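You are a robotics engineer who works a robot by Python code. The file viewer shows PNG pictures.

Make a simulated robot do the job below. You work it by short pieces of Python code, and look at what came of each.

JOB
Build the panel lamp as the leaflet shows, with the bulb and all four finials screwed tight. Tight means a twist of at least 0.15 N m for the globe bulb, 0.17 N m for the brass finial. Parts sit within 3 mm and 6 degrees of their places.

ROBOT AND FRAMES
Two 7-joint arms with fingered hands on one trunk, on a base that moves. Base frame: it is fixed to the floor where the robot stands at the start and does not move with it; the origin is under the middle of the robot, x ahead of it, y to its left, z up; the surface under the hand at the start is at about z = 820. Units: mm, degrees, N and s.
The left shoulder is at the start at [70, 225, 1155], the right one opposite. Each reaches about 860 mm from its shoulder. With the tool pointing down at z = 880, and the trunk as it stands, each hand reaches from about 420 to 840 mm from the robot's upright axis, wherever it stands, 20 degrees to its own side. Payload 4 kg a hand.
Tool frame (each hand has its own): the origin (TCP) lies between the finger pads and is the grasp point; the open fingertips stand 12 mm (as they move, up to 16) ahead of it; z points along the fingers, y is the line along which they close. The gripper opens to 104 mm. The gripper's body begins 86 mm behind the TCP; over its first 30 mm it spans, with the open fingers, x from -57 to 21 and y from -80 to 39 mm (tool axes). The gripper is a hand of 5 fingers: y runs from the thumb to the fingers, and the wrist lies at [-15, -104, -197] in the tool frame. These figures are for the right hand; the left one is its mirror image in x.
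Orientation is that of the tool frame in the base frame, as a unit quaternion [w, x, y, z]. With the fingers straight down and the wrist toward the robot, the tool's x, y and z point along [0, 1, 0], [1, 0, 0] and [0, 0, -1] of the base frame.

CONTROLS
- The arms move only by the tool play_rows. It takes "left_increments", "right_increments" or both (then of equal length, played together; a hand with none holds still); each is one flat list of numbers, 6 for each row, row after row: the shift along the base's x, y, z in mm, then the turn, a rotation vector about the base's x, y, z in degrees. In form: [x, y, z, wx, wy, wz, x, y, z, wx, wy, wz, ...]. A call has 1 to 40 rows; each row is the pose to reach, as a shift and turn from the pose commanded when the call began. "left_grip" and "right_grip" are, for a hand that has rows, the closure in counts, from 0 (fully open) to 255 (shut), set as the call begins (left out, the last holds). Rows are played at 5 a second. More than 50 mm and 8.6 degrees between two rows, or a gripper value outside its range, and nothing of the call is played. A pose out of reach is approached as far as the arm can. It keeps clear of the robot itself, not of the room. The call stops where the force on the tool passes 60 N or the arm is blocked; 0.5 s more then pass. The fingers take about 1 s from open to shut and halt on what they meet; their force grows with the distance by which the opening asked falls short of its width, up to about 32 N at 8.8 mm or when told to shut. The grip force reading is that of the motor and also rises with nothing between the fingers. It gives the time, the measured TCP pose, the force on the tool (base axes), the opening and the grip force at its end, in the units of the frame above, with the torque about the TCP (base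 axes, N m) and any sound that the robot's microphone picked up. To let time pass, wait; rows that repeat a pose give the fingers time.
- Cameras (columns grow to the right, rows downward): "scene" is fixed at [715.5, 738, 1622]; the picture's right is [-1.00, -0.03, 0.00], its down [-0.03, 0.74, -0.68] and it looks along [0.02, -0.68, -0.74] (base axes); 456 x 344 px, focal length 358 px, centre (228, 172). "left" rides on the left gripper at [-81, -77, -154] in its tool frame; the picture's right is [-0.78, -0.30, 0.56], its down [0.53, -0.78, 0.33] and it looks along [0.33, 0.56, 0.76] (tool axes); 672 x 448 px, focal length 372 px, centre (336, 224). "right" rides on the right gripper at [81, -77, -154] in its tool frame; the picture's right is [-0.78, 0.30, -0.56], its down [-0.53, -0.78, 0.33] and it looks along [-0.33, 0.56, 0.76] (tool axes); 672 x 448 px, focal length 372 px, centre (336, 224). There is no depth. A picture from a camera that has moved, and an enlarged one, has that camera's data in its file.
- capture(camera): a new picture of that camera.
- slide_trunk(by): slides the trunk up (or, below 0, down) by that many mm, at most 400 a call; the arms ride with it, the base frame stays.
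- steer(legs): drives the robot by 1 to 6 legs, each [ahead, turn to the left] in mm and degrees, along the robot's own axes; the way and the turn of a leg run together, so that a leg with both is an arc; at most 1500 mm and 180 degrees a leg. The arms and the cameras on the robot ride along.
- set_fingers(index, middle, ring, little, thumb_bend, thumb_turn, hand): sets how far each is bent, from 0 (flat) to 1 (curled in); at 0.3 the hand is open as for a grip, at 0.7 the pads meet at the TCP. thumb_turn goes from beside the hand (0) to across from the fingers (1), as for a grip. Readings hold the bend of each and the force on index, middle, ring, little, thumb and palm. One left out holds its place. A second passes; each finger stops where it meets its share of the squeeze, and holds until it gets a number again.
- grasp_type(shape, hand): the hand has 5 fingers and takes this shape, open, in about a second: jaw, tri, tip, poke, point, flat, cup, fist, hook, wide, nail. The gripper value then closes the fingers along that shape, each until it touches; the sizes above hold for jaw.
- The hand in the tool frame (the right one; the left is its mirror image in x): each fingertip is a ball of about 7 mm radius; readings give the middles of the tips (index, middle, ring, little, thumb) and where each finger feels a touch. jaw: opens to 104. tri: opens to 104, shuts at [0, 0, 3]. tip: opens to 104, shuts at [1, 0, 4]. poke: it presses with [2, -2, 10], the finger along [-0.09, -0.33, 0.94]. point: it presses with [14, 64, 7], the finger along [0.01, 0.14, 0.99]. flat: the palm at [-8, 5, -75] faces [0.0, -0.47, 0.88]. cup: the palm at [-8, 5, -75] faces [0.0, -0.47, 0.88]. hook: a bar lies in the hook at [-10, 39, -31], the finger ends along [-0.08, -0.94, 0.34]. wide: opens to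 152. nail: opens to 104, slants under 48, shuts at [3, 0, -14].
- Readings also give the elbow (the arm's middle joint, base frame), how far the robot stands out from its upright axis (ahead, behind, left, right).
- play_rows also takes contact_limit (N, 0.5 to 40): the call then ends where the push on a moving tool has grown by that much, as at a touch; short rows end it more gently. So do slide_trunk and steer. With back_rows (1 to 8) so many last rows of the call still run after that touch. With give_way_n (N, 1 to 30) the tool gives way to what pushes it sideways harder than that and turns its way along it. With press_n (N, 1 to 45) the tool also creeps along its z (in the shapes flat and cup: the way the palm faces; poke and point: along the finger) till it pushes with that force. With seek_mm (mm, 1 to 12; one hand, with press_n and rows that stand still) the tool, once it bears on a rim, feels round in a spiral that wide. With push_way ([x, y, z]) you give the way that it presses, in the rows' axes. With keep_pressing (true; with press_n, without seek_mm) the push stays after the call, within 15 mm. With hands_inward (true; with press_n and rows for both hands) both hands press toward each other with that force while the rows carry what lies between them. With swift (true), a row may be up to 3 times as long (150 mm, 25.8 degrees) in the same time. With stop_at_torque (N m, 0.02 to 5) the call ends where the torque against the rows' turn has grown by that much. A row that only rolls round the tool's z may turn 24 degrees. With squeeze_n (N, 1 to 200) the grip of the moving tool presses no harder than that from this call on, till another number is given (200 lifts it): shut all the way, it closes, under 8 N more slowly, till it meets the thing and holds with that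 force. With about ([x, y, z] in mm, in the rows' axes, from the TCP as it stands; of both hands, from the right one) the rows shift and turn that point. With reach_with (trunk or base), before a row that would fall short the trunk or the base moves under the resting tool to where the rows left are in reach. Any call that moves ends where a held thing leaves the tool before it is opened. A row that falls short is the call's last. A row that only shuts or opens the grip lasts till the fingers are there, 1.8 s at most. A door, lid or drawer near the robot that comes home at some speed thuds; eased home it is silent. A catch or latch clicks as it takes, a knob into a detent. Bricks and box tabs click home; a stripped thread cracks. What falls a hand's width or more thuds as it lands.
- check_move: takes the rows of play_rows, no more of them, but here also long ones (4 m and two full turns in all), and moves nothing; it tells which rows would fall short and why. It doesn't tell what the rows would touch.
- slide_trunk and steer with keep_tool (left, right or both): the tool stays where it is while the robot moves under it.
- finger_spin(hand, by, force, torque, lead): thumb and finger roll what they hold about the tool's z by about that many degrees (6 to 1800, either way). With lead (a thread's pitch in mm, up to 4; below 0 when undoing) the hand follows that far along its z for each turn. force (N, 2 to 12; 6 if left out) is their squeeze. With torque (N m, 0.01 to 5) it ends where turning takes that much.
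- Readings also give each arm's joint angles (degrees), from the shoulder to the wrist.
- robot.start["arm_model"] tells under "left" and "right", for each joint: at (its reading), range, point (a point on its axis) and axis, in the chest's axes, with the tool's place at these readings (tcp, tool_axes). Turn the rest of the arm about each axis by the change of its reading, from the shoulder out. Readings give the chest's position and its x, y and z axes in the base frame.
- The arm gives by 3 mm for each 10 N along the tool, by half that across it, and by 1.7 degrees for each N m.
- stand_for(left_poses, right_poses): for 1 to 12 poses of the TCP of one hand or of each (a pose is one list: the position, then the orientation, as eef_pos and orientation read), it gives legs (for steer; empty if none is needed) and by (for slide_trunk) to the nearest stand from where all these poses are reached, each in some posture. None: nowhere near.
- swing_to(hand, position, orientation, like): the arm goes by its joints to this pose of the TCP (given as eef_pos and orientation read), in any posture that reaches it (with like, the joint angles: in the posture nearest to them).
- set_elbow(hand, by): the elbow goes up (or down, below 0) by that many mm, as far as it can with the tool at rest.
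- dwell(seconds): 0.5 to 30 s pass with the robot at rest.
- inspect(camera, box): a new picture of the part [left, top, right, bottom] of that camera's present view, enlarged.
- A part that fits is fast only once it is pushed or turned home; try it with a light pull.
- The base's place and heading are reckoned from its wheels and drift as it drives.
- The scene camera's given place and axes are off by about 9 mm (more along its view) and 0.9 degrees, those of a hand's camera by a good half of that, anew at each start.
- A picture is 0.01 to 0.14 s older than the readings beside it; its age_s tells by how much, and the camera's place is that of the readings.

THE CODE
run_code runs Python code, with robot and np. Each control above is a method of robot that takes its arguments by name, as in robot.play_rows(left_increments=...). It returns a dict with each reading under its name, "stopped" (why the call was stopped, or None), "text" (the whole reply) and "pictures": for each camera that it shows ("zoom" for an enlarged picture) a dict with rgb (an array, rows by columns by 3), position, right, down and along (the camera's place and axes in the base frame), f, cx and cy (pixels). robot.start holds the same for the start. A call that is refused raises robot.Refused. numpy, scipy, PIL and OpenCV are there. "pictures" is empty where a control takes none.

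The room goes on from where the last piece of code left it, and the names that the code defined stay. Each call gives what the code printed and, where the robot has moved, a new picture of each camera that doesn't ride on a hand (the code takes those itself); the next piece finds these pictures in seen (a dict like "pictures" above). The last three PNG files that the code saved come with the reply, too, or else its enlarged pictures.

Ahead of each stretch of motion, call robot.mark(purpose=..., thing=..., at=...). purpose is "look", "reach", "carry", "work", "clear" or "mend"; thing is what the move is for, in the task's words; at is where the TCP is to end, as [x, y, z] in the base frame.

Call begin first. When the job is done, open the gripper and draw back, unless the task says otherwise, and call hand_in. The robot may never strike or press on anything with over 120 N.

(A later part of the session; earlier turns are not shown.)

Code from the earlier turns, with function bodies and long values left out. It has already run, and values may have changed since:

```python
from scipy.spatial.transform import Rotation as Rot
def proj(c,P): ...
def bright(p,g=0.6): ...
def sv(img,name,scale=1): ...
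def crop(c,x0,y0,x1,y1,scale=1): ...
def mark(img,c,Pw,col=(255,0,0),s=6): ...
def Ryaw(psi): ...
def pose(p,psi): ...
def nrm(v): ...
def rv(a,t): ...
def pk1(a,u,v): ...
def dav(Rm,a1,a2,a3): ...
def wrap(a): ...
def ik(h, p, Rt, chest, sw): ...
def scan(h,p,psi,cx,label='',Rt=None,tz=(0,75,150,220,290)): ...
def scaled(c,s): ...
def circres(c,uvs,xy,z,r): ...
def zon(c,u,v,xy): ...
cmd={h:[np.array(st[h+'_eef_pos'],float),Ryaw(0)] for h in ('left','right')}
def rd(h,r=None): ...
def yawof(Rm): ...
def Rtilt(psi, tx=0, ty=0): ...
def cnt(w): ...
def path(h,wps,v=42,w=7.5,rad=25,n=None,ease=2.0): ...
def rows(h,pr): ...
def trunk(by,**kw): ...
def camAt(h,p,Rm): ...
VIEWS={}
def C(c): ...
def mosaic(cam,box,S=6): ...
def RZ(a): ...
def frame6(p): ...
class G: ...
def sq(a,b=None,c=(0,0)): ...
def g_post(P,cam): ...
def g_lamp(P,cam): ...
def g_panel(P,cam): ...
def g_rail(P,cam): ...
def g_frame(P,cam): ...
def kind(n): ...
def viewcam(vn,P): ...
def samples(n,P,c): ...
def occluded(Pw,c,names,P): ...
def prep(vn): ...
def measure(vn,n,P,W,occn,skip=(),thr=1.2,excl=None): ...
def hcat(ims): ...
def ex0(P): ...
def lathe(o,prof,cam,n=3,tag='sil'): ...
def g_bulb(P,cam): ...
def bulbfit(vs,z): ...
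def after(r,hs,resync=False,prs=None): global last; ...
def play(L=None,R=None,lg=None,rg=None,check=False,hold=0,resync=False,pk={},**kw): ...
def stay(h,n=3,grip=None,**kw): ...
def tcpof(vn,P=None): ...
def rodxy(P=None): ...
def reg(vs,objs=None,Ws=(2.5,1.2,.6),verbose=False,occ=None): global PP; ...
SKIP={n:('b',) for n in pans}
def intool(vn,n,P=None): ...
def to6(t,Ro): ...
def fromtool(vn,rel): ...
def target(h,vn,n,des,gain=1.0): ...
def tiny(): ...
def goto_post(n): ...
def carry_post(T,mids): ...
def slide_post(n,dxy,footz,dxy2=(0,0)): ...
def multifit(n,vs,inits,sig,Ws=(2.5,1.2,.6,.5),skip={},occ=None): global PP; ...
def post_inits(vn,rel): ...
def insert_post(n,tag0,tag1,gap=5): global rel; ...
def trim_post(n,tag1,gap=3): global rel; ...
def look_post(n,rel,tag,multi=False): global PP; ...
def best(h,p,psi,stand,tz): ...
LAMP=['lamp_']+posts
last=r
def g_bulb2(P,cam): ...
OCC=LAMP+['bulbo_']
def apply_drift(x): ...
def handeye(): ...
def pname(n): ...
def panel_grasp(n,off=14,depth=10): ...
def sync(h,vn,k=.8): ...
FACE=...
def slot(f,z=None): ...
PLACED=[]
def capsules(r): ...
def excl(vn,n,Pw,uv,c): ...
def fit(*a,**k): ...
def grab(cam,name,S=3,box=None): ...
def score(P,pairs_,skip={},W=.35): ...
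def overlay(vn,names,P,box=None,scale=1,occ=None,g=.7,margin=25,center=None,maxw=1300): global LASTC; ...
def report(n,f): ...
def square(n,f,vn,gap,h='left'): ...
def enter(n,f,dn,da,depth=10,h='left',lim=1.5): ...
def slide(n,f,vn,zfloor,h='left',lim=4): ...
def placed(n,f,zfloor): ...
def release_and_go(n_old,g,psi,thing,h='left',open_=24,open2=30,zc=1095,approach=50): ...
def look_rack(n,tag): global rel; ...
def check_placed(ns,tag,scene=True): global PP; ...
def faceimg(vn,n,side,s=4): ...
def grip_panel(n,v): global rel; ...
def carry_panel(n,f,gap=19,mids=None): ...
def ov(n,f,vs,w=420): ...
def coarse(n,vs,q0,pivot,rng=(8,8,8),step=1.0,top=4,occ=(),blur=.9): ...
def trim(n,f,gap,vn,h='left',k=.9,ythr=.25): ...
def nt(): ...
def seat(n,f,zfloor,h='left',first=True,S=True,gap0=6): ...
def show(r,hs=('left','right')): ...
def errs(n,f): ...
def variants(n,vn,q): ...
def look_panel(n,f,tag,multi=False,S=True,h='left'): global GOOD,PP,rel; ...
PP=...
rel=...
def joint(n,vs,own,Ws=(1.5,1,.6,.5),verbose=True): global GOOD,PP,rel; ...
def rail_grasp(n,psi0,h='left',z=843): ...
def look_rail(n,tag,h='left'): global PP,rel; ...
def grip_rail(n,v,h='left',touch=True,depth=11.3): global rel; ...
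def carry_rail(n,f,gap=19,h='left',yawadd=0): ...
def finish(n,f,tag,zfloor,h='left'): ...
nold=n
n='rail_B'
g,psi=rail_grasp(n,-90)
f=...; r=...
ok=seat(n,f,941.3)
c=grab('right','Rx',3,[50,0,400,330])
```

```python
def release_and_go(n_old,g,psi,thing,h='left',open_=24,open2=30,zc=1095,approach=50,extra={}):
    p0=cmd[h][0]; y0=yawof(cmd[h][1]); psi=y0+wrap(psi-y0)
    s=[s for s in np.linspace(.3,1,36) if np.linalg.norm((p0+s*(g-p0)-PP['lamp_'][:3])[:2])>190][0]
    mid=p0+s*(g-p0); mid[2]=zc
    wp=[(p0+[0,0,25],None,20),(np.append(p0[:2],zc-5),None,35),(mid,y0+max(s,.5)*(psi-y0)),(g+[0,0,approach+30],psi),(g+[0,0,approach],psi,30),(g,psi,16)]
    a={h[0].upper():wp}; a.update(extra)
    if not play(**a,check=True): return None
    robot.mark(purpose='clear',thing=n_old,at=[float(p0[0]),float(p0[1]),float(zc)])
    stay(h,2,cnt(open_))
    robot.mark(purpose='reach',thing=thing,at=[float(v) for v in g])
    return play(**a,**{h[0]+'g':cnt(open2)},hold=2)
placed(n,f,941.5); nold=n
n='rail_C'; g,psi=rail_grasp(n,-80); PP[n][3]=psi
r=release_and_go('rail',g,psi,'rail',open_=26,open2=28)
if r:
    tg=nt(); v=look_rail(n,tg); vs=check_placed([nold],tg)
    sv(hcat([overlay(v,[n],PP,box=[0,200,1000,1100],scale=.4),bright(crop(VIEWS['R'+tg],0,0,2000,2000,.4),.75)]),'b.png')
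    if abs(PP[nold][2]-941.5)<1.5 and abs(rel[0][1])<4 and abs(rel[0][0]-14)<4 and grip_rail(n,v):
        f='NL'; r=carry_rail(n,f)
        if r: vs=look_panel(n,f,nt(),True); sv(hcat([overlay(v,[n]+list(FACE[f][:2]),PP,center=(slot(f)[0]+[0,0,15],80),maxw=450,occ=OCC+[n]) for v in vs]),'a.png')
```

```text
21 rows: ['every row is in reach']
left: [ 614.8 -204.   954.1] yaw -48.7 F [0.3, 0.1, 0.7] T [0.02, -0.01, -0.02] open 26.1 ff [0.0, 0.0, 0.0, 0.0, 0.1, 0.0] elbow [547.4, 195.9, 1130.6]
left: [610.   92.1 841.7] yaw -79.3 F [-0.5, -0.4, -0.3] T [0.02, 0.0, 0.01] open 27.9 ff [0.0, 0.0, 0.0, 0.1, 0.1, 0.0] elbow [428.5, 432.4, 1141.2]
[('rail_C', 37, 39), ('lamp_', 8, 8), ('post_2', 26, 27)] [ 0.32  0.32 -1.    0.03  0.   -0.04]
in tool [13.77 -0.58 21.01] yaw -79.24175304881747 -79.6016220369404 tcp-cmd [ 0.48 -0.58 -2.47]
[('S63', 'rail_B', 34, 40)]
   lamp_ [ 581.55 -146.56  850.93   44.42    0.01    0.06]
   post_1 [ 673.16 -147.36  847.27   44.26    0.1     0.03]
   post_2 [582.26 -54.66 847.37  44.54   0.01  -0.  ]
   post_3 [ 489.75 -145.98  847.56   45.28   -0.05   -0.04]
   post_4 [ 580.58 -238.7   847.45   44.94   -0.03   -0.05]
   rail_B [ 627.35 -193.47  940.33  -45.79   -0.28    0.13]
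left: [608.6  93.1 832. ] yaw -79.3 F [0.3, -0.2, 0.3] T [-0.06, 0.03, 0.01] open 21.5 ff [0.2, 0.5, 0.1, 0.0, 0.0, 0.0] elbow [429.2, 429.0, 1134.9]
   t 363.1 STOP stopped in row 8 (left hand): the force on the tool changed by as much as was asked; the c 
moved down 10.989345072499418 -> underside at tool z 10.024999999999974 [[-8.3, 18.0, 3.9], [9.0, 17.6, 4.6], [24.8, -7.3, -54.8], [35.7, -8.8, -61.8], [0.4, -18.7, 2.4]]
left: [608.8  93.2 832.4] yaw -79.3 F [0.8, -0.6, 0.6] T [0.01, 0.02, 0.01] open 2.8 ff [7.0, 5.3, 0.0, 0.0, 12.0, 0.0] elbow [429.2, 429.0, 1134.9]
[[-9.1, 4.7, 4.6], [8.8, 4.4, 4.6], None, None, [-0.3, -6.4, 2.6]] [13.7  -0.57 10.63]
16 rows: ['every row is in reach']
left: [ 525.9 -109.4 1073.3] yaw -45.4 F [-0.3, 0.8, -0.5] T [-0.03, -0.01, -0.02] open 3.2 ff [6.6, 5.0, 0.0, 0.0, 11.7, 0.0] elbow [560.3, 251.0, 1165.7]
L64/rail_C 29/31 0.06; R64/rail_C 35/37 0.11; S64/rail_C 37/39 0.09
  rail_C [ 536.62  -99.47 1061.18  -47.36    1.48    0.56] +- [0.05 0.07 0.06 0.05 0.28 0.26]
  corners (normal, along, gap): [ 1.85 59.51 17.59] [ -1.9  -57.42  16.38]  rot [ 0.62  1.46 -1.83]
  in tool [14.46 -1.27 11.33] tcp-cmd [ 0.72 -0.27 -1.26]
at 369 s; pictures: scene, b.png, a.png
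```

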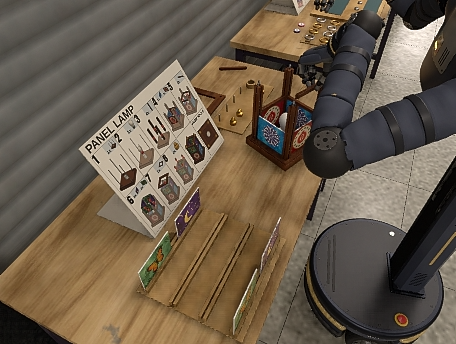

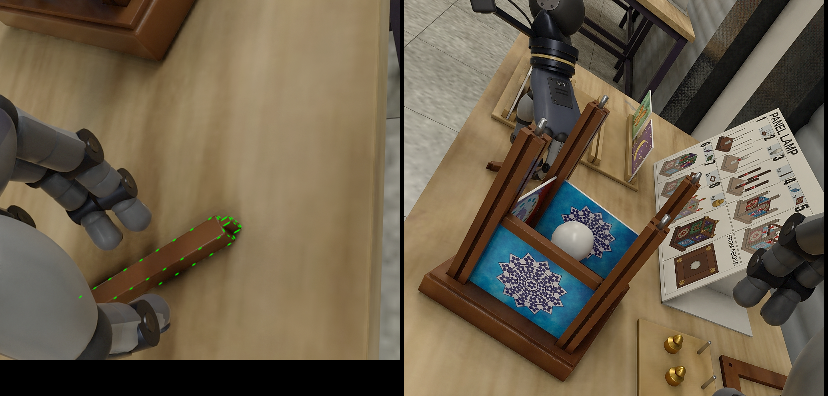

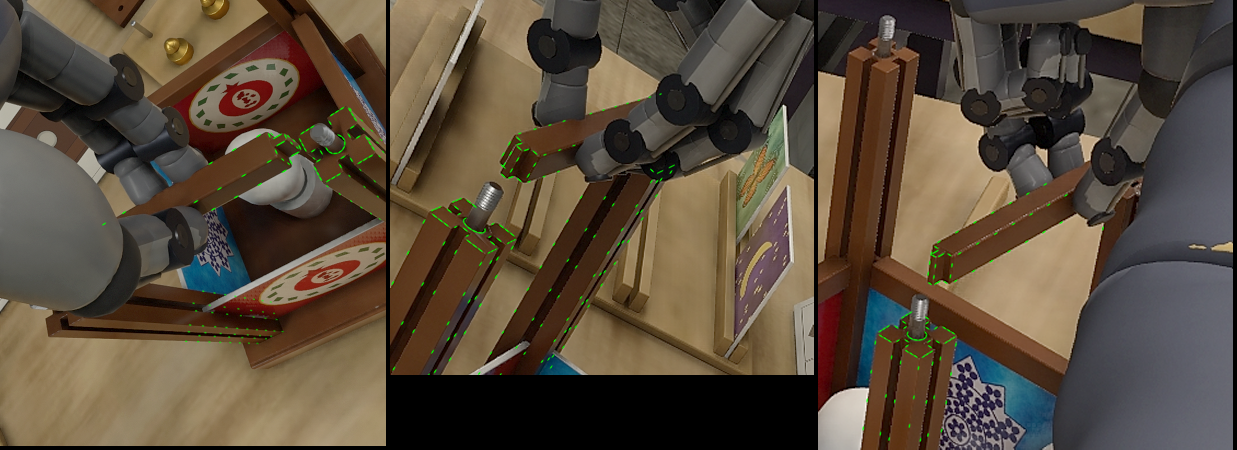

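```python
ok=seat(n,f,941.0); print(ok)
c=grab('right','Rx',3,[50,0,400,330]); sv(bright(c,.75),'b.png',.4)
```

```text
left: [ 527.2 -110.2 1063.5] yaw -43.6 F [0.2, 0.3, -0.6] T [0.01, -0.03, -0.02] open 3.2 ff [6.7, 5.0, 0.0, 0.1, 11.6, 0.0] elbow [551.8, 253.7, 1155.7]
L65/rail_C 28/31 0.08; R65/rail_C 30/35 0.11; S65/rail_C 39/41 0.11
  rail_C [ 536.06  -99.95 1050.24  -45.63    0.19    0.3 ] +- [0.06 0.08 0.06 0.05 0.28 0.27]
  corners (normal, along, gap): [ 0.02 58.8   5.97] [ -0.17 -58.19   6.13]  rot [-0.08  0.34 -0.09]
  in tool [14.43 -1.32 11.23] tcp-cmd [ 0.97 -0.05 -1.34]
left: [ 525.9 -113.1 1050.6] yaw -43.6 F [-0.6, -0.4, -0.2] T [0.05, 0.01, -0.02] open 3.2 ff [6.6, 5.0, 0.1, 0.0, 11.7, 0.0] elbow [549.8, 257.1, 1150.5]
L66/rail_C 22/24 0.04; R66/rail_C 16/24 0.10; S66/rail_C 31/32 0.09
  rail_C [ 535.34 -100.37 1037.56  -45.76    0.03    0.33] +- [0.09 0.1  0.07 0.08 0.4  0.4 ]
  corners (normal, along, gap): [-0.05 58.   -6.84] [ -0.51 -59.    -6.41]  rot [-0.21  0.25 -0.23]
  in tool [14.54 -1.29 11.4 ] tcp-cmd [ 0.27 -0.29 -0.86]
13 rows: ['every row is in reach']
left: [ 526.9 -112.1  954. ] yaw -43.6 F [0.7, 0.4, 1.7] T [0.02, -0.02, -0.01] open 3.2 ff [6.9, 5.1, 0.1, 0.1, 12.2, 0.1] elbow [517.9, 279.6, 1108.9]
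   t 377.8 STOP stopped in row 12 (left hand): the force on the tool changed by as much as was asked; the  
bottom z about 942.3971014635869
True
at 378 s; pictures: scene, a.png, b.png
```

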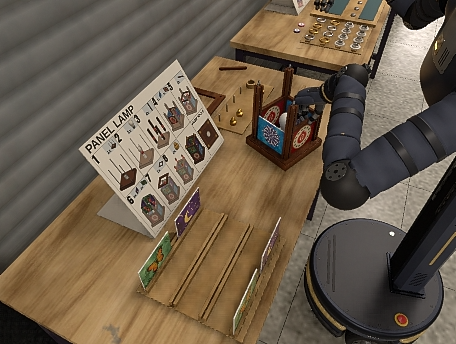

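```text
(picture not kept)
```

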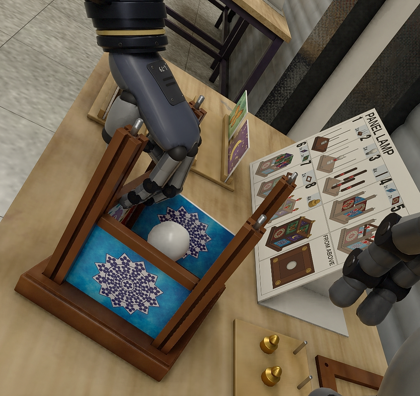

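```python
placed(n,f,941.0); nold=n
def ikw(h,p,Rt,cz,sw=40):
    ch=np.array(last['chest position']);Ax=np.array(last['chest axes']).T;a=np.degrees(np.arctan2(Ax[1,0],Ax[0,0]))
    r=ik(h,RZ(-a)@(np.array(p,float)-[ch[0],ch[1],0]),RZ(-a)@Rt,np.array([0,0,cz]),sw)
    if r is None: return None
    return r[0].round(0),round(r[1]),(RZ(a)@r[2]+[ch[0],ch[1],0]).round(0)
print(PP['rail_D'])
g,psi=rail_grasp('rail_D',-84,'right',832); print(g,psi)
for cz in (1030,1080,1130,1180):
    print(cz,[ikw('right',g,Ryaw(psi),cz,sw) for sw in (20,60)])
for cz in (1030,1080,1130):
    r=robot.check_move(right_increments=[float(x) for x in g+[0,0,last['chest position'][2]-cz]-cmd['right'][0]]+[float(x) for x in np.degrees(Rot.from_matrix(Ryaw(psi)@cmd['right'][1].T).as_rotvec())]); print(cz,r['text'][:400])
tiny()
```

```text
[ 762.59 -606.42  819.43   95.96    0.      0.  ]
[ 776.52 -604.97  832.  ] -84.04318651565109
1030 [(array([ 74.,  19., -15.,  32., -13., -89.,  61.]), 26, array([ 465., -401.,  964.])), (array([ 81.,  28., -57.,  32.,  26., -87.,  73.]), 28, array([ 450., -434.,  995.]))]
1080 [(array([ 70.,  18., -15.,  31., -13., -84.,  64.]), 29, array([ 461., -397.,  993.])), (array([ 77.,  27., -56.,  31.,  24., -83.,  75.]), 29, array([ 449., -429., 1022.]))]
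1130 [(array([ 69.,  17., -14.,  24., -14., -77.,  67.]), 22, array([ 461., -391., 1033.])), (array([ 74.,  24., -55.,  24.,  23., -76.,  76.]), 22, array([ 454., -415., 1054.]))]
1180 [None, None]
1030 every row is in reach
right fingertips at the last pose, as now bent (base frame): [[788.0, -630.0, 1091.0], [771.0, -632.0, 1092.0], [751.0, -601.0, 1150.0], [739.0, -601.0, 1157.0], [774.0, -579.0, 1092.0]]
1080 every row is in reach
right fingertips at the last pose, as now bent (base frame): [[788.0, -630.0, 1041.0], [771.0, -632.0, 1042.0], [751.0, -601.0, 1100.0], [739.0, -601.0, 1107.0], [774.0, -579.0, 1042.0]]
1130 every row is in reach
right fingertips at the last pose, as now bent (base frame): [[788.0, -630.0, 991.0], [771.0, -632.0, 992.0], [751.0, -601.0, 1050.0], [739.0, -601.0, 1057.0], [774.0, -579.0, 992.0]]
at 378 s; pictures: scene, a.png
```

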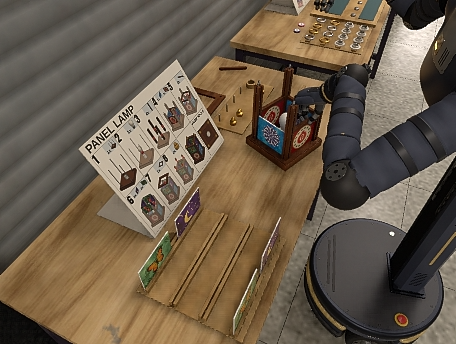

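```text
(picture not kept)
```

```python
LOBS=([590,225,1160],Rtilt(-64,-25))
c=camAt('left',*LOBS); print(c['position'],{k:proj(c,v).round() for k,v in rodxy().items()},ikw('left',*LOBS,1290),ikw('left',*LOBS,1290,70))
n='rail_D'; PP[n][3]=psi; gD=g.copy()
p0=cmd['left'][0]
Lw=[(p0+[0,0,25],None,20),(np.append(p0[:2],1090),None,35),([545,0,1140],Rtilt(-52,-8)),LOBS]
Rw=[([620,-540,1100],Rtilt(-10,-8)),([gD[0],gD[1],1020],psi)]
if play(L=Lw,R=Rw,check=True):
    robot.mark(purpose='clear',thing='rail',at=[590.,225.,1160.])
    stay('left',2,cnt(26))
    robot.mark(purpose='reach',thing='rail',at=[float(x) for x in gD])
    r=play(L=Lw,R=Rw,rg=cnt(28),hold=1)
    tg=nt(); grab('left','L'+tg,3,[336,0,672,300]); grab('scene','S'+tg,6,[245,60,335,172]); reg(['L'+tg],LAMP,occ=OCC+PLACED)
    PP=fit(PP,[(v+tg,k) for v in 'LS' for k in ('rail_C','rail_B')],{'rail_C':[.7,.7,3,.5,.7,.7],'rail_B':[.7,.7,3,.5,.7,.7]},Ws=(2,1.2,.6),occ=OCC+PLACED)
    sv(hcat([bright(crop(VIEWS['L'+tg],0,0,2000,2000,.7),.75),bright(VIEWS['S'+tg],.75)]),'a.png')
```

```text
[ 458.08  310.71 1267.03] {'far': array([422., 108.]), 'left': array([482., 119.]), 'near': array([575.,  31.]), 'right': array([493.,  41.])} (array([ -3.,  49.,  36., 125., 103., -83., -30.]), 19, array([ 306.,  449., 1083.])) (array([-38.,  69.,  51., 125., 120., -58., -41.]), 19, array([ 257.,  514., 1199.]))
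21 rows: ['left hand would fall short: row 12, 13, 14, 15 (row 12: joint 4 at its end (1 is at the shoulder); short by 10.0 mm and 1.0 degrees; another posture of the arm reaches the last pose; with reach_with the robot looks for a place from which the rows are in reach)']
at 378 s; pictures: scene
```

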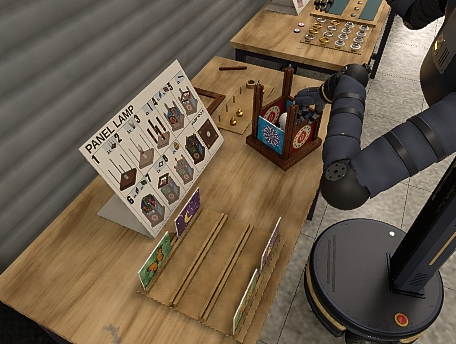

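```python
LOBS=([620,215,1160],Rtilt(-66,-25))
c=camAt('left',*LOBS); print(c['position'],{k:proj(c,v).round() for k,v in rodxy().items()})
Lw=[(p0+[0,0,25],None,20),(np.append(p0[:2],1095),None,35),([600,10,1135],Rtilt(-60,-8)),LOBS]
if play(L=Lw,R=Rw,check=True):
    robot.mark(purpose='clear',thing='rail',at=[620.,215.,1160.])
    stay('left',2,cnt(26))
    robot.mark(purpose='reach',thing='rail',at=[float(x) for x in gD])
    r=play(L=Lw,R=Rw,rg=cnt(28),hold=1)
    tg=nt(); grab('left','L'+tg,3,[336,0,672,300]); grab('scene','S'+tg,6,[245,60,335,172]); reg(['L'+tg],LAMP,occ=OCC+PLACED)
    PP=fit(PP,[(v+tg,k) for v in 'LS' for k in ('rail_C','rail_B')],{'rail_C':[.7,.7,3,.5,.7,.7],'rail_B':[.7,.7,3,.5,.7,.7]},Ws=(2,1.2,.6),occ=OCC+PLACED)
    sv(hcat([bright(crop(VIEWS['L'+tg],0,0,2000,2000,.7),.75),bright(VIEWS['S'+tg],.75)]),'a.png')
```

```text
[ 491.15  305.26 1267.03] {'far': array([432., 108.]), 'left': array([501., 116.]), 'near': array([595.,  24.]), 'right': array([504.,  38.])}
21 rows: ['every row is in reach']
left: [ 526.9 -112.3  953.6] yaw -43.6 F [-0.6, -0.2, 0.0] T [0.0, -0.03, -0.01] open 23.2 ff [0.1, 0.2, 0.1, 0.1, 0.0, 0.0] elbow [517.9, 279.6, 1108.9]
left: [ 618.9  214.8 1159.7] yaw -66.0 F [0.0, 0.0, 0.0] T [0.02, 0.02, -0.03] open 23.3 ff [0.0, 0.0, 0.0, 0.0, 0.0, 0.0] elbow [283.6, 522.2, 1335.2]
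right: [ 776.8 -605.6 1018.8] yaw -84.2 F [0.1, -0.6, -0.3] T [-0.02, -0.01, 0.0] open 29.5 ff [0.0, 0.1, 0.0, 0.1, 0.0, 0.1] elbow [454.4, -407.2, 1208.6]
L67/rail_C 37/42 0.05; L67/rail_B 24/30 0.14; S67/rail_B 35/39 0.10
  rail_C [ 536.28 -100.22  941.86  -45.51   -0.05   -0.18] +- [0.23 0.69 0.52 0.39 0.5  0.51]
  rail_B [ 626.74 -193.48  941.12  -46.01   -0.7    -0.18] +- [0.3  0.49 0.29 0.35 0.47 0.47]
at 384 s; pictures: scene, a.png
```

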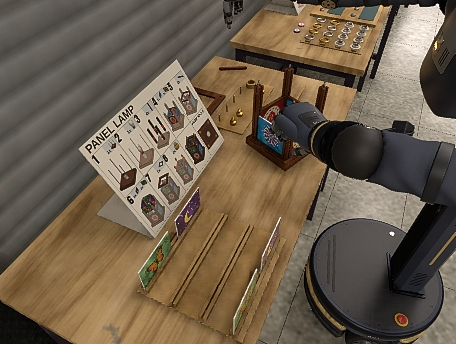

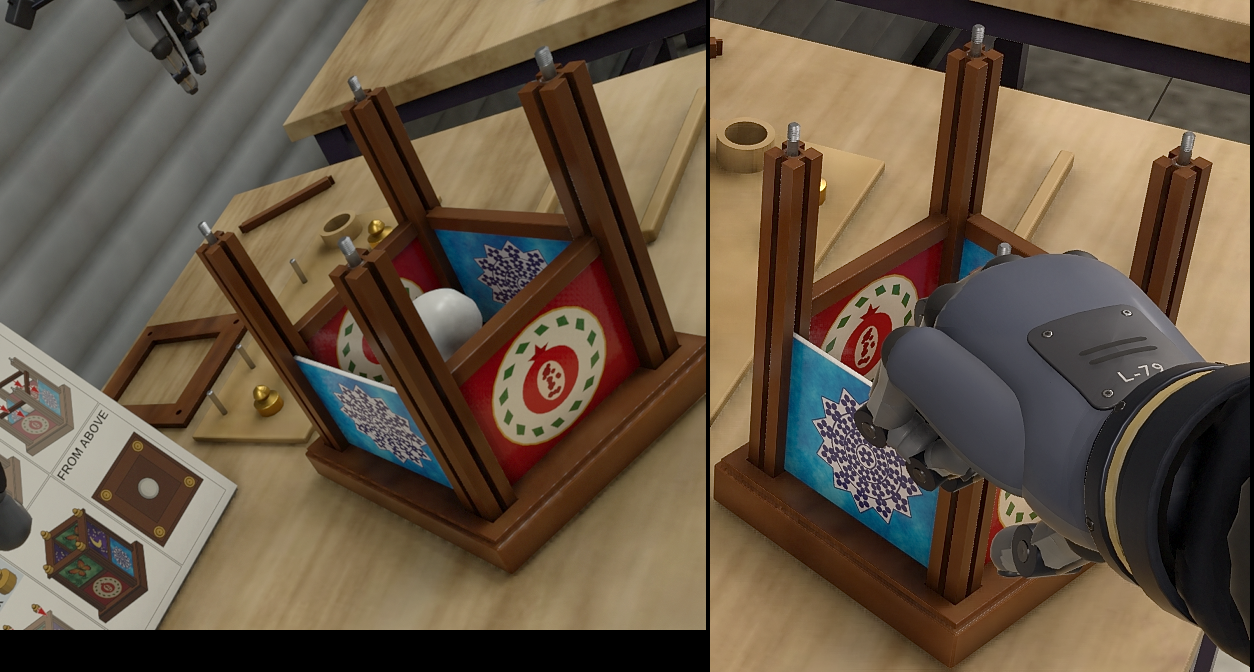

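```python
r=trunk(-170)
r=stay('right',1)
tg=nt(); v='R'+tg; grab('right',v,3,[0,0,448,448])
PP['v_'+v]=np.zeros(6)
Pq=fit(PP,[(v,n)],{n:[4,4,.7,2,0,0]},Ws=(5,3,2,1.2,.6))
sv(overlay(v,[n],Pq,box=[300,200,1344,1200],scale=.7),'a.png'); print(intool(v,n,Pq)[0],tcpof(v)[0],cmd['right'][0])
```

```text
left: [618.3 215.2 988.9] yaw -66.0 F [-0.1, 0.1, 0.8] T [0.0, -0.03, 0.01] open 23.3 ff [0.0, 0.0, 0.0, 0.0, 0.1, 0.0] elbow [284.8, 522.0, 1157.4]
right: [ 776.8 -604.6  849.7] yaw -84.2 F [-0.4, 0.7, -0.2] T [0.03, 0.01, -0.02] open 29.5 ff [0.0, 0.0, 0.0, 0.1, 0.0, 0.1] elbow [456.9, -407.2, 1038.4]
right: [ 777.6 -604.2  848.9] yaw -84.2 F [1.1, -0.4, 0.1] T [0.01, 0.01, 0.02] open 29.5 ff [0.1, 0.0, 0.0, 0.0, 0.0, 0.0] elbow [456.9, -407.2, 1038.4]
R68/rail_D 37/38 0.04
  rail_D [ 759.99 -607.45  819.56  -83.99    0.      0.  ] +- [0.15 0.34 0.65 0.14]
[-16.89   0.83  28.63] [ 776.83 -604.87  848.12] [ 776.52 -604.97  850.  ]
at 387 s; pictures: scene, a.png
```

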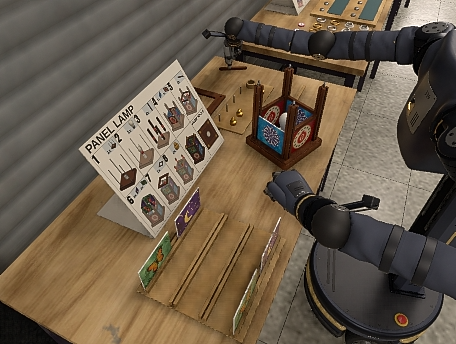

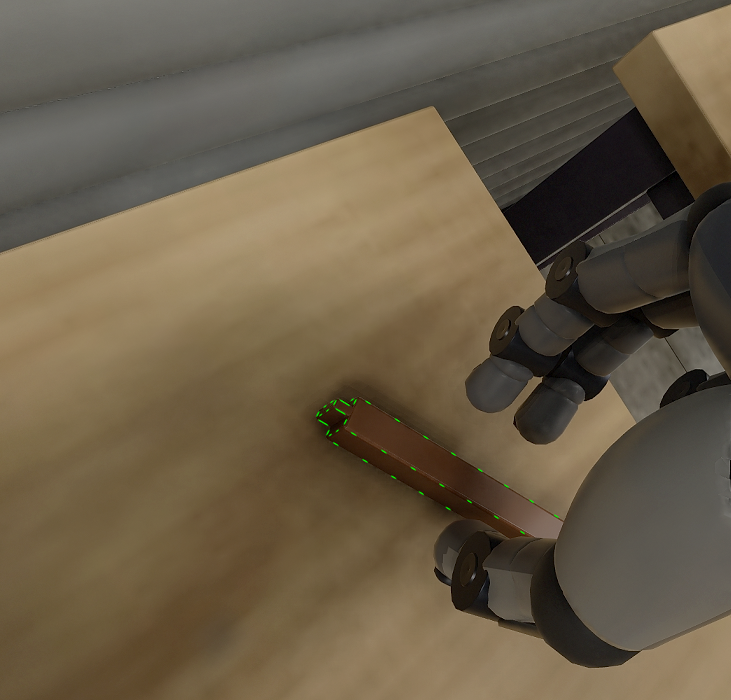

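```python
PP=Pq; PP[n][3]+=180; rel=intool(v,n)
if grip_rail(n,v,'right'):
    f='FL'; c,yaw=slot(f)
    robot.mark(purpose='carry',thing='rail',at=[float(c[0]-10),float(c[1]+10),951.])
    r=trunk(170)
    yaw+=180; g=c+[0,0,19]-Ryaw(yaw)@rel[0]; p0=cmd['right'][0]
    Rw=[([700,-400,1105],-25),([640,-180,1105],30),(np.append(g[:2],1105),yaw),(g,yaw,12)]
    if play(R=Rw,check=True):
        r=play(R=Rw,hold=2)
        vs=look_panel(n,f,nt(),True,h='right'); sv(hcat([overlay(v,[n]+list(FACE[f][:2]),PP,center=(slot(f)[0]+[0,0,15],80),maxw=450,occ=OCC+[n]) for v in vs]),'a.png')
```

```text
right: [ 775.6 -606.2  833. ] yaw -84.2 F [0.0, -0.7, 1.0] T [0.0, -0.01, 0.03] open 22.8 ff [0.1, 0.0, 0.0, 0.0, 0.3, 0.0] elbow [452.5, -405.8, 1030.6]
   t 389.4 STOP stopped in row 10 (right hand): the force on the tool changed by as much as was asked; the 
moved down 17.009200349776393 -> underside at tool z 11.620003473634586 [[7.9, 18.1, 4.0], [-9.2, 18.2, 4.1], [-25.3, -6.9, -55.3], [-37.3, -7.6, -62.2], [0.4, -18.7, 3.5]]
right: [ 775.8 -606.4  833.2] yaw -84.2 F [-0.2, 0.9, -0.3] T [-0.02, -0.02, 0.01] open 6.2 ff [6.0, 4.9, 0.1, 0.0, 11.0, 0.1] elbow [452.5, -405.8, 1030.6]
[[8.3, 5.3, 4.4], [-9.0, 4.6, 3.6], None, None, [0.7, -5.2, 2.5]] [-14.07  -0.29  12.21]
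left: [ 619.5  216.  1158.6] yaw -66.0 F [-0.8, 0.1, 0.2] T [0.02, 0.0, -0.01] open 23.3 ff [0.0, 0.0, 0.0, 0.0, 0.0, 0.0] elbow [283.0, 520.4, 1335.3]
right: [ 774.1 -606.  1002. ] yaw -84.2 F [-0.3, 0.0, 0.5] T [-0.01, 0.02, 0.01] open 6.1 ff [5.9, 4.9, 0.1, 0.1, 10.7, 0.0] elbow [453.3, -406.1, 1198.3]
22 rows: ['every row is in reach']
right: [ 618.9  -90.6 1074.9] yaw 44.1 F [0.3, 0.4, -0.5] T [0.02, -0.02, -0.03] open 6.1 ff [5.6, 4.6, 0.1, 0.0, 10.3, 0.0] elbow [404.8, -371.9, 1084.3]
R69/rail_D 31/32 0.14; L69/rail_D 31/32 0.21; S69/rail_D 30/34 0.16
  rail_D [ 629.12 -100.68 1063.29 -136.85   -1.03   -0.39] +- [0.08 0.08 0.12 0.09 0.35 0.38]
  corners (normal, along, gap): [-0.07 59.07 20.28] [ -2.57 -57.89  18.2 ]  rot [ 1.01 -0.43 -1.23]
  in tool [-14.37  -0.19  12.29] tcp-cmd [1.09 0.72 0.28]
at 399 s; pictures: scene, a.png
```

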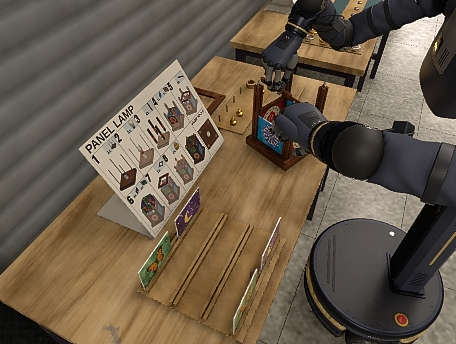

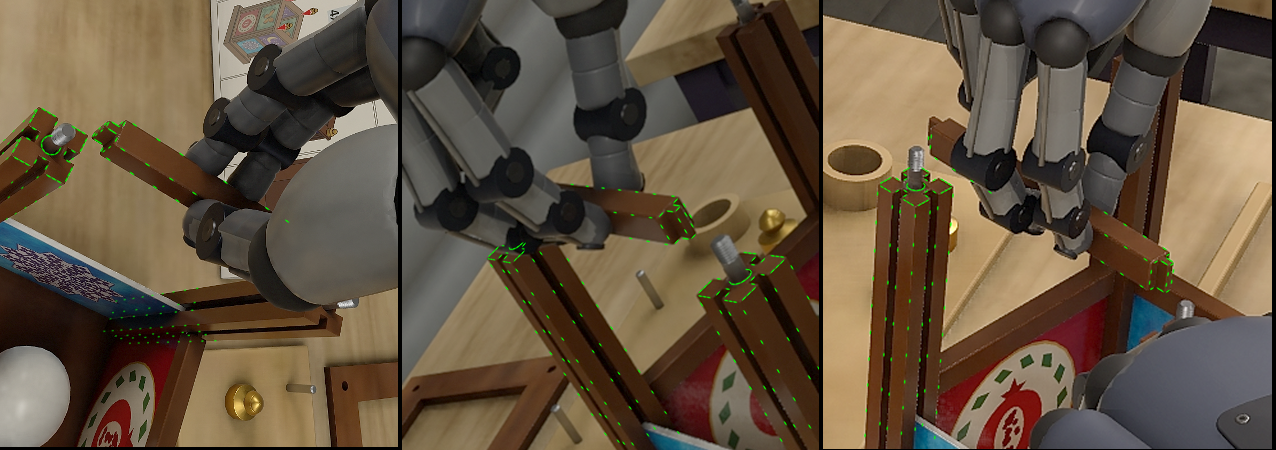

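```python
ok=seat(n,f,941.0,h='right'); print(ok)
c=grab('left','Lx',3,[336,0,672,300]); sv(bright(c,.75),'b.png',.5)
```

```text
right: [ 616.5  -91.2 1061.1] yaw 45.2 F [-0.5, 0.3, 0.3] T [-0.02, -0.02, 0.03] open 6.1 ff [5.7, 4.6, 0.0, 0.0, 10.3, 0.0] elbow [392.5, -378.5, 1076.8]
R70/rail_D 30/32 0.06; L70/rail_D 24/27 0.13; S70/rail_D 31/35 0.14
  rail_D [ 626.7  -100.96 1049.28 -135.53   -0.86    0.64] +- [0.08 0.08 0.12 0.09 0.35 0.35]
  corners (normal, along, gap): [ 0.52 57.59  5.4 ] [  0.71 -59.41   5.05]  rot [ 0.17 -1.06  0.09]
  in tool [-14.33  -0.31  12.29] tcp-cmd [ 0.07  0.96 -0.52]
right: [ 618.8  -90.9 1049.5] yaw 45.2 F [-1.1, -0.3, -0.3] T [0.0, 0.01, -0.01] open 4.8 ff [6.2, 4.6, 0.2, 0.0, 10.8, 0.0] elbow [391.5, -380.6, 1073.2]
R71/rail_D 25/28 0.05; L71/rail_D 18/20 0.12; S71/rail_D 16/21 0.11
  rail_D [ 629.13 -101.03 1036.74 -135.12    0.16   -0.28] +- [0.09 0.09 0.11 0.1  0.42 0.43]
  corners (normal, along, gap): [-1.6  59.34 -7.22] [ -0.56 -57.66  -7.4 ]  rot [0.08 0.31 0.51]
  in tool [-14.52  -0.15  12.42] tcp-cmd [ 1.36  1.08 -0.89]
  corners (normal, along, gap): [-0.63 59.25 -7.43] [ -0.57 -57.75  -7.42]  rot [-0.01  0.35  0.03]
13 rows: ['every row is in reach']
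right: [619.1 -91.1 954.5] yaw 45.8 F [0.4, -0.2, 0.9] T [-0.02, 0.02, 0.0] open 5.0 ff [6.5, 4.8, 0.1, 0.0, 11.3, 0.0] elbow [347.7, -382.2, 1039.5]
   t 408.1 STOP stopped in row 13 (right hand): the force on the tool changed by as much as was asked; the 
bottom z about 942.1097998318861
True
at 408 s; pictures: scene, a.png, b.png
```

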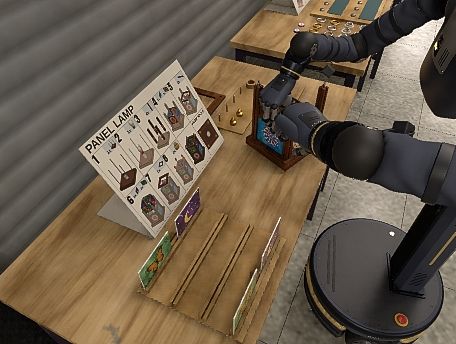

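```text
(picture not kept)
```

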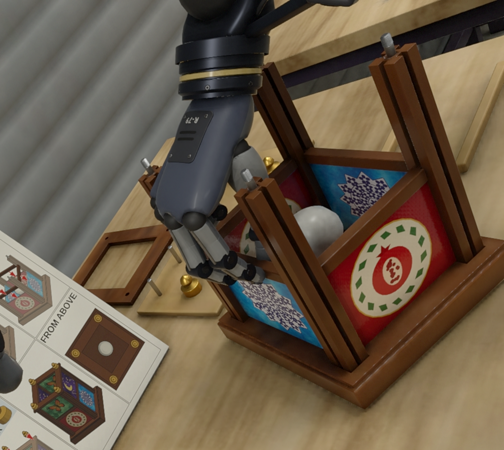

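```python
placed(n,f,941.0); nold=n
ROBS=([470,-430,1150],Rtilt(52,-25))
n='panel_moonN'; g,psi=panel_grasp(n)
p0=cmd['right'][0]
Rw=[(p0+[0,0,25],None,20),(np.append(p0[:2],1100),None,35),([545,-270,1140],Rtilt(48,-10)),ROBS]
Lw=[(g+[5,-10,120],psi-5),(g+[0,0,50],psi,30),(g,psi,16)]
if play(L=Lw,R=Rw,check=True):
    robot.mark(purpose='clear',thing='rail',at=[470.,-430.,1150.])
    stay('right',2,cnt(28))
    robot.mark(purpose='reach',thing=pname(n),at=[float(x) for x in g])
    r=play(L=Lw,R=Rw,lg=cnt(30),hold=2)
    tg=nt(); v=look_rack(n,tg); vs=check_placed(['rail_A','rail_B','rail_C','rail_D'],tg)
    sv(hcat([bright(crop(VIEWS[v],0,0,2000,2000,.4),.75),bright(VIEWS['S'+tg],.75)]),'a.png')
```

```text
16 rows: ['every row is in reach']
right: [618.2 -91.9 953.5] yaw 45.8 F [0.1, 0.0, 0.2] T [-0.01, -0.01, -0.01] open 27.6 ff [0.1, 0.1, 0.0, 0.0, 0.1, 0.0] elbow [347.7, -382.2, 1039.5]
left: [635.4 260.8 906.3] yaw -22.6 F [0.0, -0.1, -0.2] T [0.02, -0.01, 0.02] open 26.4 ff [0.0, 0.0, 0.0, 0.0, 0.0, 0.0] elbow [338.8, 510.8, 1230.9]
right: [ 471.5 -430.7 1148. ] yaw 52.0 F [0.7, 0.0, -0.1] T [0.02, 0.01, -0.02] open 27.6 ff [0.0, 0.0, 0.0, 0.0, 0.0, 0.0] elbow [159.8, -496.7, 1074.0]
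[('panel_moonF', 39, 45), ('panel_moonN', 21, 41)] [-0.74 -0.37 -0.47 -0.08 -0.07  0.02]
in tool [ 13.13  -1.91 -11.55] yaw -22.59573883600606 tcp-cmd [ 2.19 -0.01 -1.49]
[('R72', 'rail_A', 45, 48), ('R72', 'rail_C', 34, 36), ('R72', 'rail_D', 38, 41), ('S72', 'rail_A', 37, 40), ('S72', 'rail_B', 35, 39), ('S72', 'rail_C', 32, 40), ('S72', 'rail_D', 37, 42)]
   lamp_ [ 581.57 -146.55  850.93   44.41    0.01    0.06]
   post_1 [ 673.36 -147.43  847.32   43.65   -0.01    0.06]
   post_2 [582.64 -55.04 847.41  44.54   0.04   0.  ]
   post_3 [ 489.91 -146.05  847.53   43.7    -0.07   -0.01]
   post_4 [ 580.61 -238.52  847.47   45.25    0.02   -0.04]
   rail_A [ 534.73 -192.    941.76 -136.06    0.64   -0.69]
   rail_B [ 627.17 -193.51  940.78  -45.93   -0.7    -0.27]
   rail_C [ 536.51 -100.71  941.6   -45.6    -0.27   -0.44]
   rail_D [ 628.12 -101.77  941.61 -135.16    0.27   -0.19]
at 414 s; pictures: scene, a.png
```

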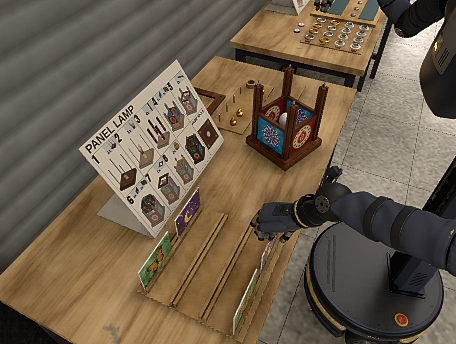

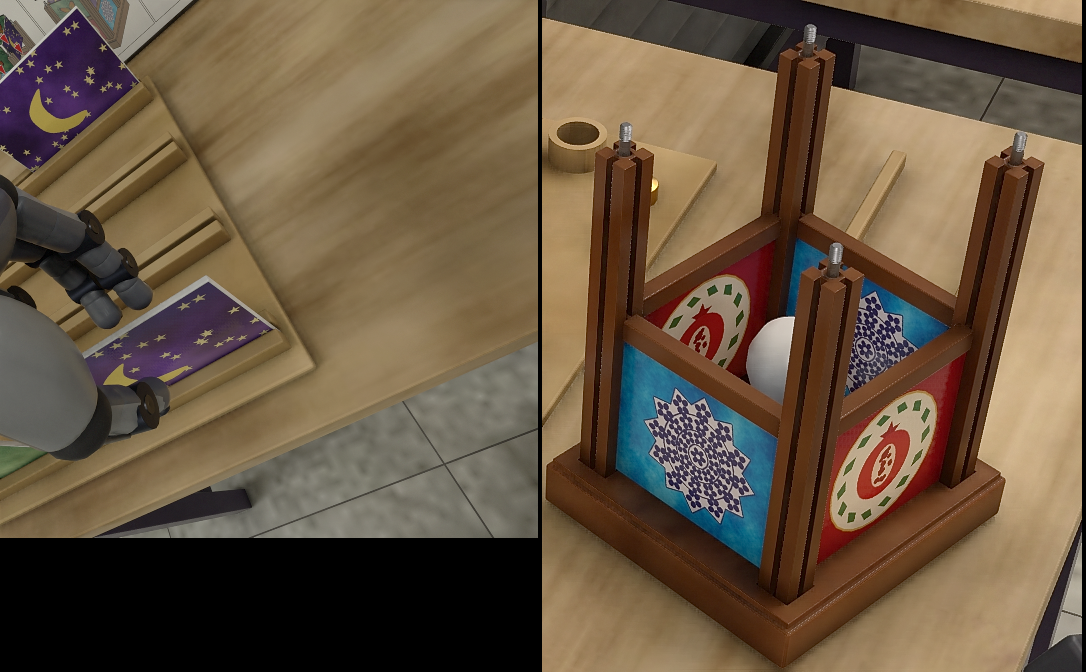

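```python
def look_rack(n,tag,regrab=True):
    global rel,PP
    v='L'+tag
    if regrab: grab('left',v,3,[224,0,672,448])
    PP['v_'+v]=np.array([0,.6,0,0,0,0.]); q=PP[n].copy(); e=Ryaw(q[3])[:,1]
    multifit(n,[v],[q+np.append(e*d,[0,0,0]) for d in (0,2,-2)],[3,3,.8,.3,.1,.3],Ws=(2,1.2,.6,.5),skip=SKIP)
    rel=intool(v,n); print('in tool',rel[0],'yaw',yawof(tcpof(v)[1]),'tcp-cmd',tcpof(v)[0]-cmd['left'][0]); return v
v=look_rack(n,tg,False)
if abs(rel[0][1])<5 and abs(rel[0][0]-14)<5 and grip_panel(n,v):
    f='NR'; r=carry_panel(n,f)
    if r: vs=look_panel(n,f,nt(),True); ov(n,f,vs)
```

```text
L72/panel_moonN 37/42 0.15
  panel_moonN [643.35 271.95 916.6  -22.9    0.05   0.12] +- [0.51 0.14 0.78 0.2  0.09 0.3 ]
in tool [ 12.38   0.06 -12.79] yaw -22.645442404801706 tcp-cmd [ 1.59 -0.01 -2.68]
left: [635.6 260.3 906.4] yaw -22.6 F [0.8, -0.2, 0.1] T [-0.02, 0.0, 0.03] open 0.1 ff [6.8, 3.4, 0.0, 0.0, 10.0, 0.0] elbow [338.8, 510.8, 1230.9]
23 rows: ['every row is in reach']
left: [ 525.4 -184.4 1140.7] yaw -135.6 F [-0.3, 0.4, -0.6] T [0.02, 0.01, 0.03] open 0.7 ff [5.9, 3.7, 0.0, 0.0, 9.7, 0.0] elbow [572.7, 155.1, 1195.9]
L73/panel_moonN 45/47 0.10; R73/panel_moonN 62/64 0.19
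  panel_moonN [ 535.18 -193.58 1152.26 -139.32    3.58   -2.67] +- [0.11 0.09 0.08 0.14 0.09 0.09]
  corners (normal, along, gap): [-2.43 57.77 17.42] [ -9.69 -57.99  19.4 ]  rot [-0.84  4.39 -3.62]
  in tool [ 13.95   0.64 -12.51] tcp-cmd [-0.69  0.13 -0.69]
at 421 s; pictures: scene, a.png
```

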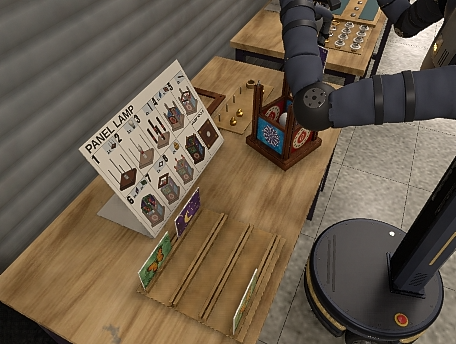

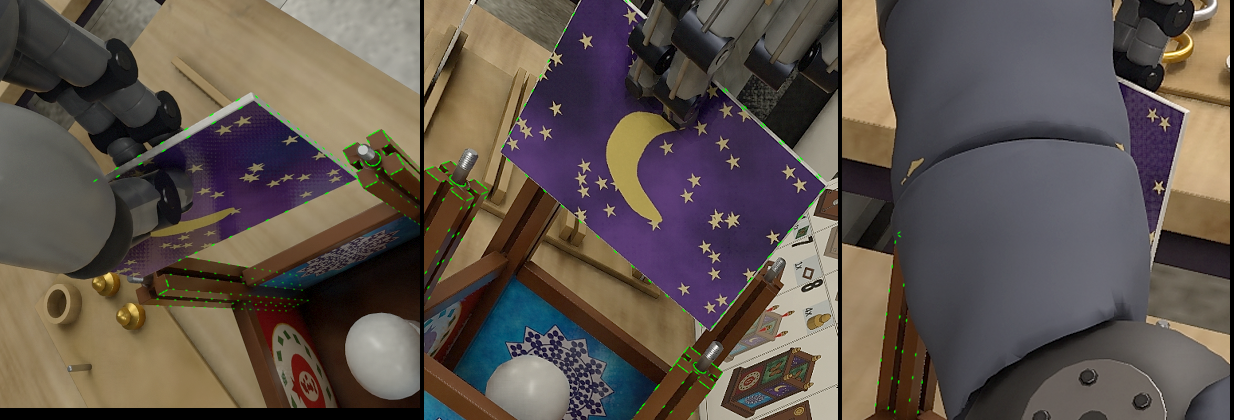

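```python
ZU=952.8
ok=seat(n,f,ZU,S=False); print(ok)
c=grab('right','Rx',3,[50,0,400,330]); sv(bright(c,.75),'b.png',.4)
```

```text
left: [ 524.  -185.6 1127.7] yaw -132.4 F [0.2, 0.3, -1.2] T [0.0, -0.02, 0.02] open 0.7 ff [6.1, 3.7, 0.1, 0.0, 9.7, 0.0] elbow [565.3, 171.9, 1173.5]
L74/panel_moonN 46/47 0.08; R74/panel_moonN 63/64 0.09
  panel_moonN [ 534.32 -192.44 1140.05 -136.1     0.29    0.16] +- [0.11 0.09 0.08 0.14 0.08 0.09]
  corners (normal, along, gap): [ 0.95 57.07  5.6 ] [  0.14 -58.93   6.25]  rot [-0.32  0.08 -0.4 ]
  in tool [ 13.96   0.54 -12.67] tcp-cmd [-1.53 -0.01 -0.86]
left: [ 524.8 -183.  1126.5] yaw -131.6 F [-0.5, -0.3, 0.2] T [-0.01, -0.01, 0.02] open 0.6 ff [6.1, 3.6, 0.0, 0.0, 9.6, 0.0] elbow [565.3, 171.9, 1173.5]
L75/panel_moonN 45/48 0.08; R75/panel_moonN 64/64 0.13
  panel_moonN [ 535.77 -193.02 1138.37 -137.47    0.49    0.3 ] +- [0.11 0.09 0.08 0.14 0.08 0.09]
  corners (normal, along, gap): [ 1.62 58.1   3.68] [ -1.96 -57.84   4.81]  rot [-0.56  0.12 -1.77]
  in tool [ 13.94   0.65 -12.54] tcp-cmd [-0.94 -0.28 -0.31]
left: [ 524.4 -183.5 1124.4] yaw -129.8 F [0.6, 0.0, -1.4] T [0.0, 0.0, 0.03] open 0.6 ff [6.2, 3.6, 0.1, 0.0, 9.7, 0.0] elbow [567.3, 175.4, 1171.7]
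L76/panel_moonN 45/48 0.09; R76/panel_moonN 63/64 0.11
  panel_moonN [ 535.28 -192.32 1136.33 -135.45    0.48    0.32] +- [0.11 0.09 0.08 0.14 0.08 0.09]
  corners (normal, along, gap): [-0.53 57.26  1.63] [ -0.02 -58.74   2.79]  rot [-0.57  0.11  0.25]
  in tool [ 13.94   0.65 -12.46] tcp-cmd [-1.3   0.41 -0.39]
left: [ 524.  -184.6 1113.4] yaw -129.8 F [0.8, 0.2, -0.2] T [0.0, -0.01, 0.01] open 0.6 ff [6.0, 3.6, 0.1, 0.0, 9.7, 0.1] elbow [560.7, 174.3, 1166.5]
L77/panel_moonN 43/45 0.09; R77/panel_moonN 60/61 0.10
  panel_moonN [ 535.7  -192.69 1124.74 -135.71    0.35    0.41] +- [0.11 0.09 0.08 0.14 0.08 0.1 ]
  corners (normal, along, gap): [-0.05 57.87 -9.92] [ -0.08 -58.13  -8.84]  rot [-0.54 -0.05 -0.02]
  in tool [ 14.02   0.77 -12.25] tcp-cmd [-1.08  0.8  -0.16]
12 rows: ['every row is in reach']
left: [ 522.3 -183.9 1031. ] yaw -129.7 F [0.7, -0.3, 1.0] T [0.02, 0.0, 0.0] open 0.6 ff [6.3, 3.8, 0.1, 0.1, 10.1, 0.0] elbow [544.2, 194.2, 1127.9]
   t 432.4 STOP stopped in row 12 (left hand): the force on the tool changed by as much as was asked; the  
bottom z about 953.6489999979993
True
at 432 s; pictures: scene, a.png, b.png
```

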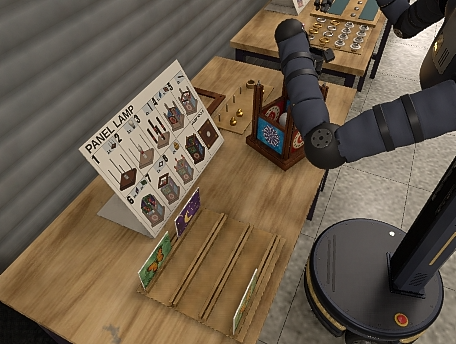

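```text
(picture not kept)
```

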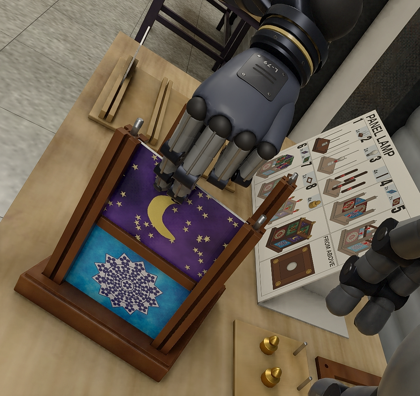

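```python
def next_panel(nn,ff):
    global n,f,vs,r
    placed(n,f,ZU); nold=n
    n=nn; g,psi=panel_grasp(n)
    r=release_and_go(pname(nold),g,psi,pname(n))
    if not r: return
    tg=nt(); v=look_rack(n,tg); vs=check_placed([nold],tg)
    sv(hcat([bright(crop(VIEWS[v],0,0,2000,2000,.3),.75),bright(crop(VIEWS['S'+tg],0,0,2000,2000,.6),.75)]),'b.png')
    if abs(PP[nold][2]-1042.8)<1.5 and abs(rel[0][1])<5 and abs(rel[0][0]-14)<5 and grip_panel(n,v):
        f=ff; r=carry_panel(n,f)
        if r: vs=look_panel(n,f,nt(),True); ov(n,f,vs)
next_panel('panel_moonF','FL')
```

```text
23 rows: ['every row is in reach']
left: [ 522.4 -184.  1030.5] yaw -129.7 F [0.7, 0.0, 0.2] T [0.0, 0.05, -0.01] open 25.5 ff [0.1, 0.0, 0.0, 0.0, 0.1, 0.0] elbow [544.2, 194.2, 1127.9]
left: [842.1 172.7 906. ] yaw -23.0 F [0.3, 1.0, -0.5] T [0.0, -0.02, 0.01] open 31.1 ff [0.0, 0.0, 0.1, 0.1, 0.0, 0.0] elbow [475.2, 373.2, 1119.9]
L78/panel_moonF 35/40 0.15
  panel_moonF [849.07 186.05 916.66 -22.93  -0.2   -0.07] +- [0.51 0.14 0.78 0.2  0.09 0.3 ]
in tool [ 13.96   1.53 -12.34] yaw -22.878022031770445 tcp-cmd [-2.1   0.93 -2.14]
[('R78', 'panel_moonN', 36, 36), ('S78', 'panel_moonN', 35, 35)]
   lamp_ [ 581.61 -146.59  850.93   44.45    0.01    0.06]
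   post_1 [ 673.49 -147.38  847.33   43.68   -0.01    0.  ]
   post_2 [582.61 -55.05 847.4   44.51   0.04   0.  ]
   post_3 [ 489.83 -146.    847.51   43.32   -0.05    0.01]
   post_4 [ 580.59 -238.52  847.46   45.14    0.04   -0.04]
   panel_moonN [ 534.9  -192.47 1043.07 -135.62    0.23   -0.22]
left: [844.1 171.2 906.2] yaw -23.0 F [-0.7, -0.4, 0.3] T [0.0, -0.04, -0.03] open 21.2 ff [0.1, 0.0, 0.1, 0.0, 0.0, 0.1] elbow [479.2, 373.0, 1118.9]
left: [844.5 171.3 905.8] yaw -23.0 F [-0.4, 0.9, 0.1] T [0.01, -0.03, -0.05] open 0.2 ff [3.8, 6.7, 0.1, 0.1, 10.2, 0.1] elbow [479.2, 373.0, 1118.9]
23 rows: ['every row is in reach']
left: [ 617.8  -91.7 1141.6] yaw -135.2 F [-0.2, -0.1, -0.5] T [-0.01, 0.02, 0.01] open 0.2 ff [4.2, 6.8, 0.0, 0.1, 10.8, 0.0] elbow [575.0, 216.2, 1198.8]
L79/panel_moonF 45/47 0.05; R79/panel_moonF 52/52 0.28; S79/panel_moonF 13/13 0.20
  panel_moonF [ 628.92  -97.48 1152.64 -129.68    3.06   -1.34] +- [0.12 0.11 0.1  0.12 0.09 0.11]
  corners (normal, along, gap): [-13.83  53.67  17.87] [ -2.35 -61.74  19.74]  rot [-1.08  3.17  5.65]
  in tool [ 12.64  -3.93 -11.67] tcp-cmd [-0.88  0.22  0.29]
at 447 s; pictures: scene, b.png, a.png
```

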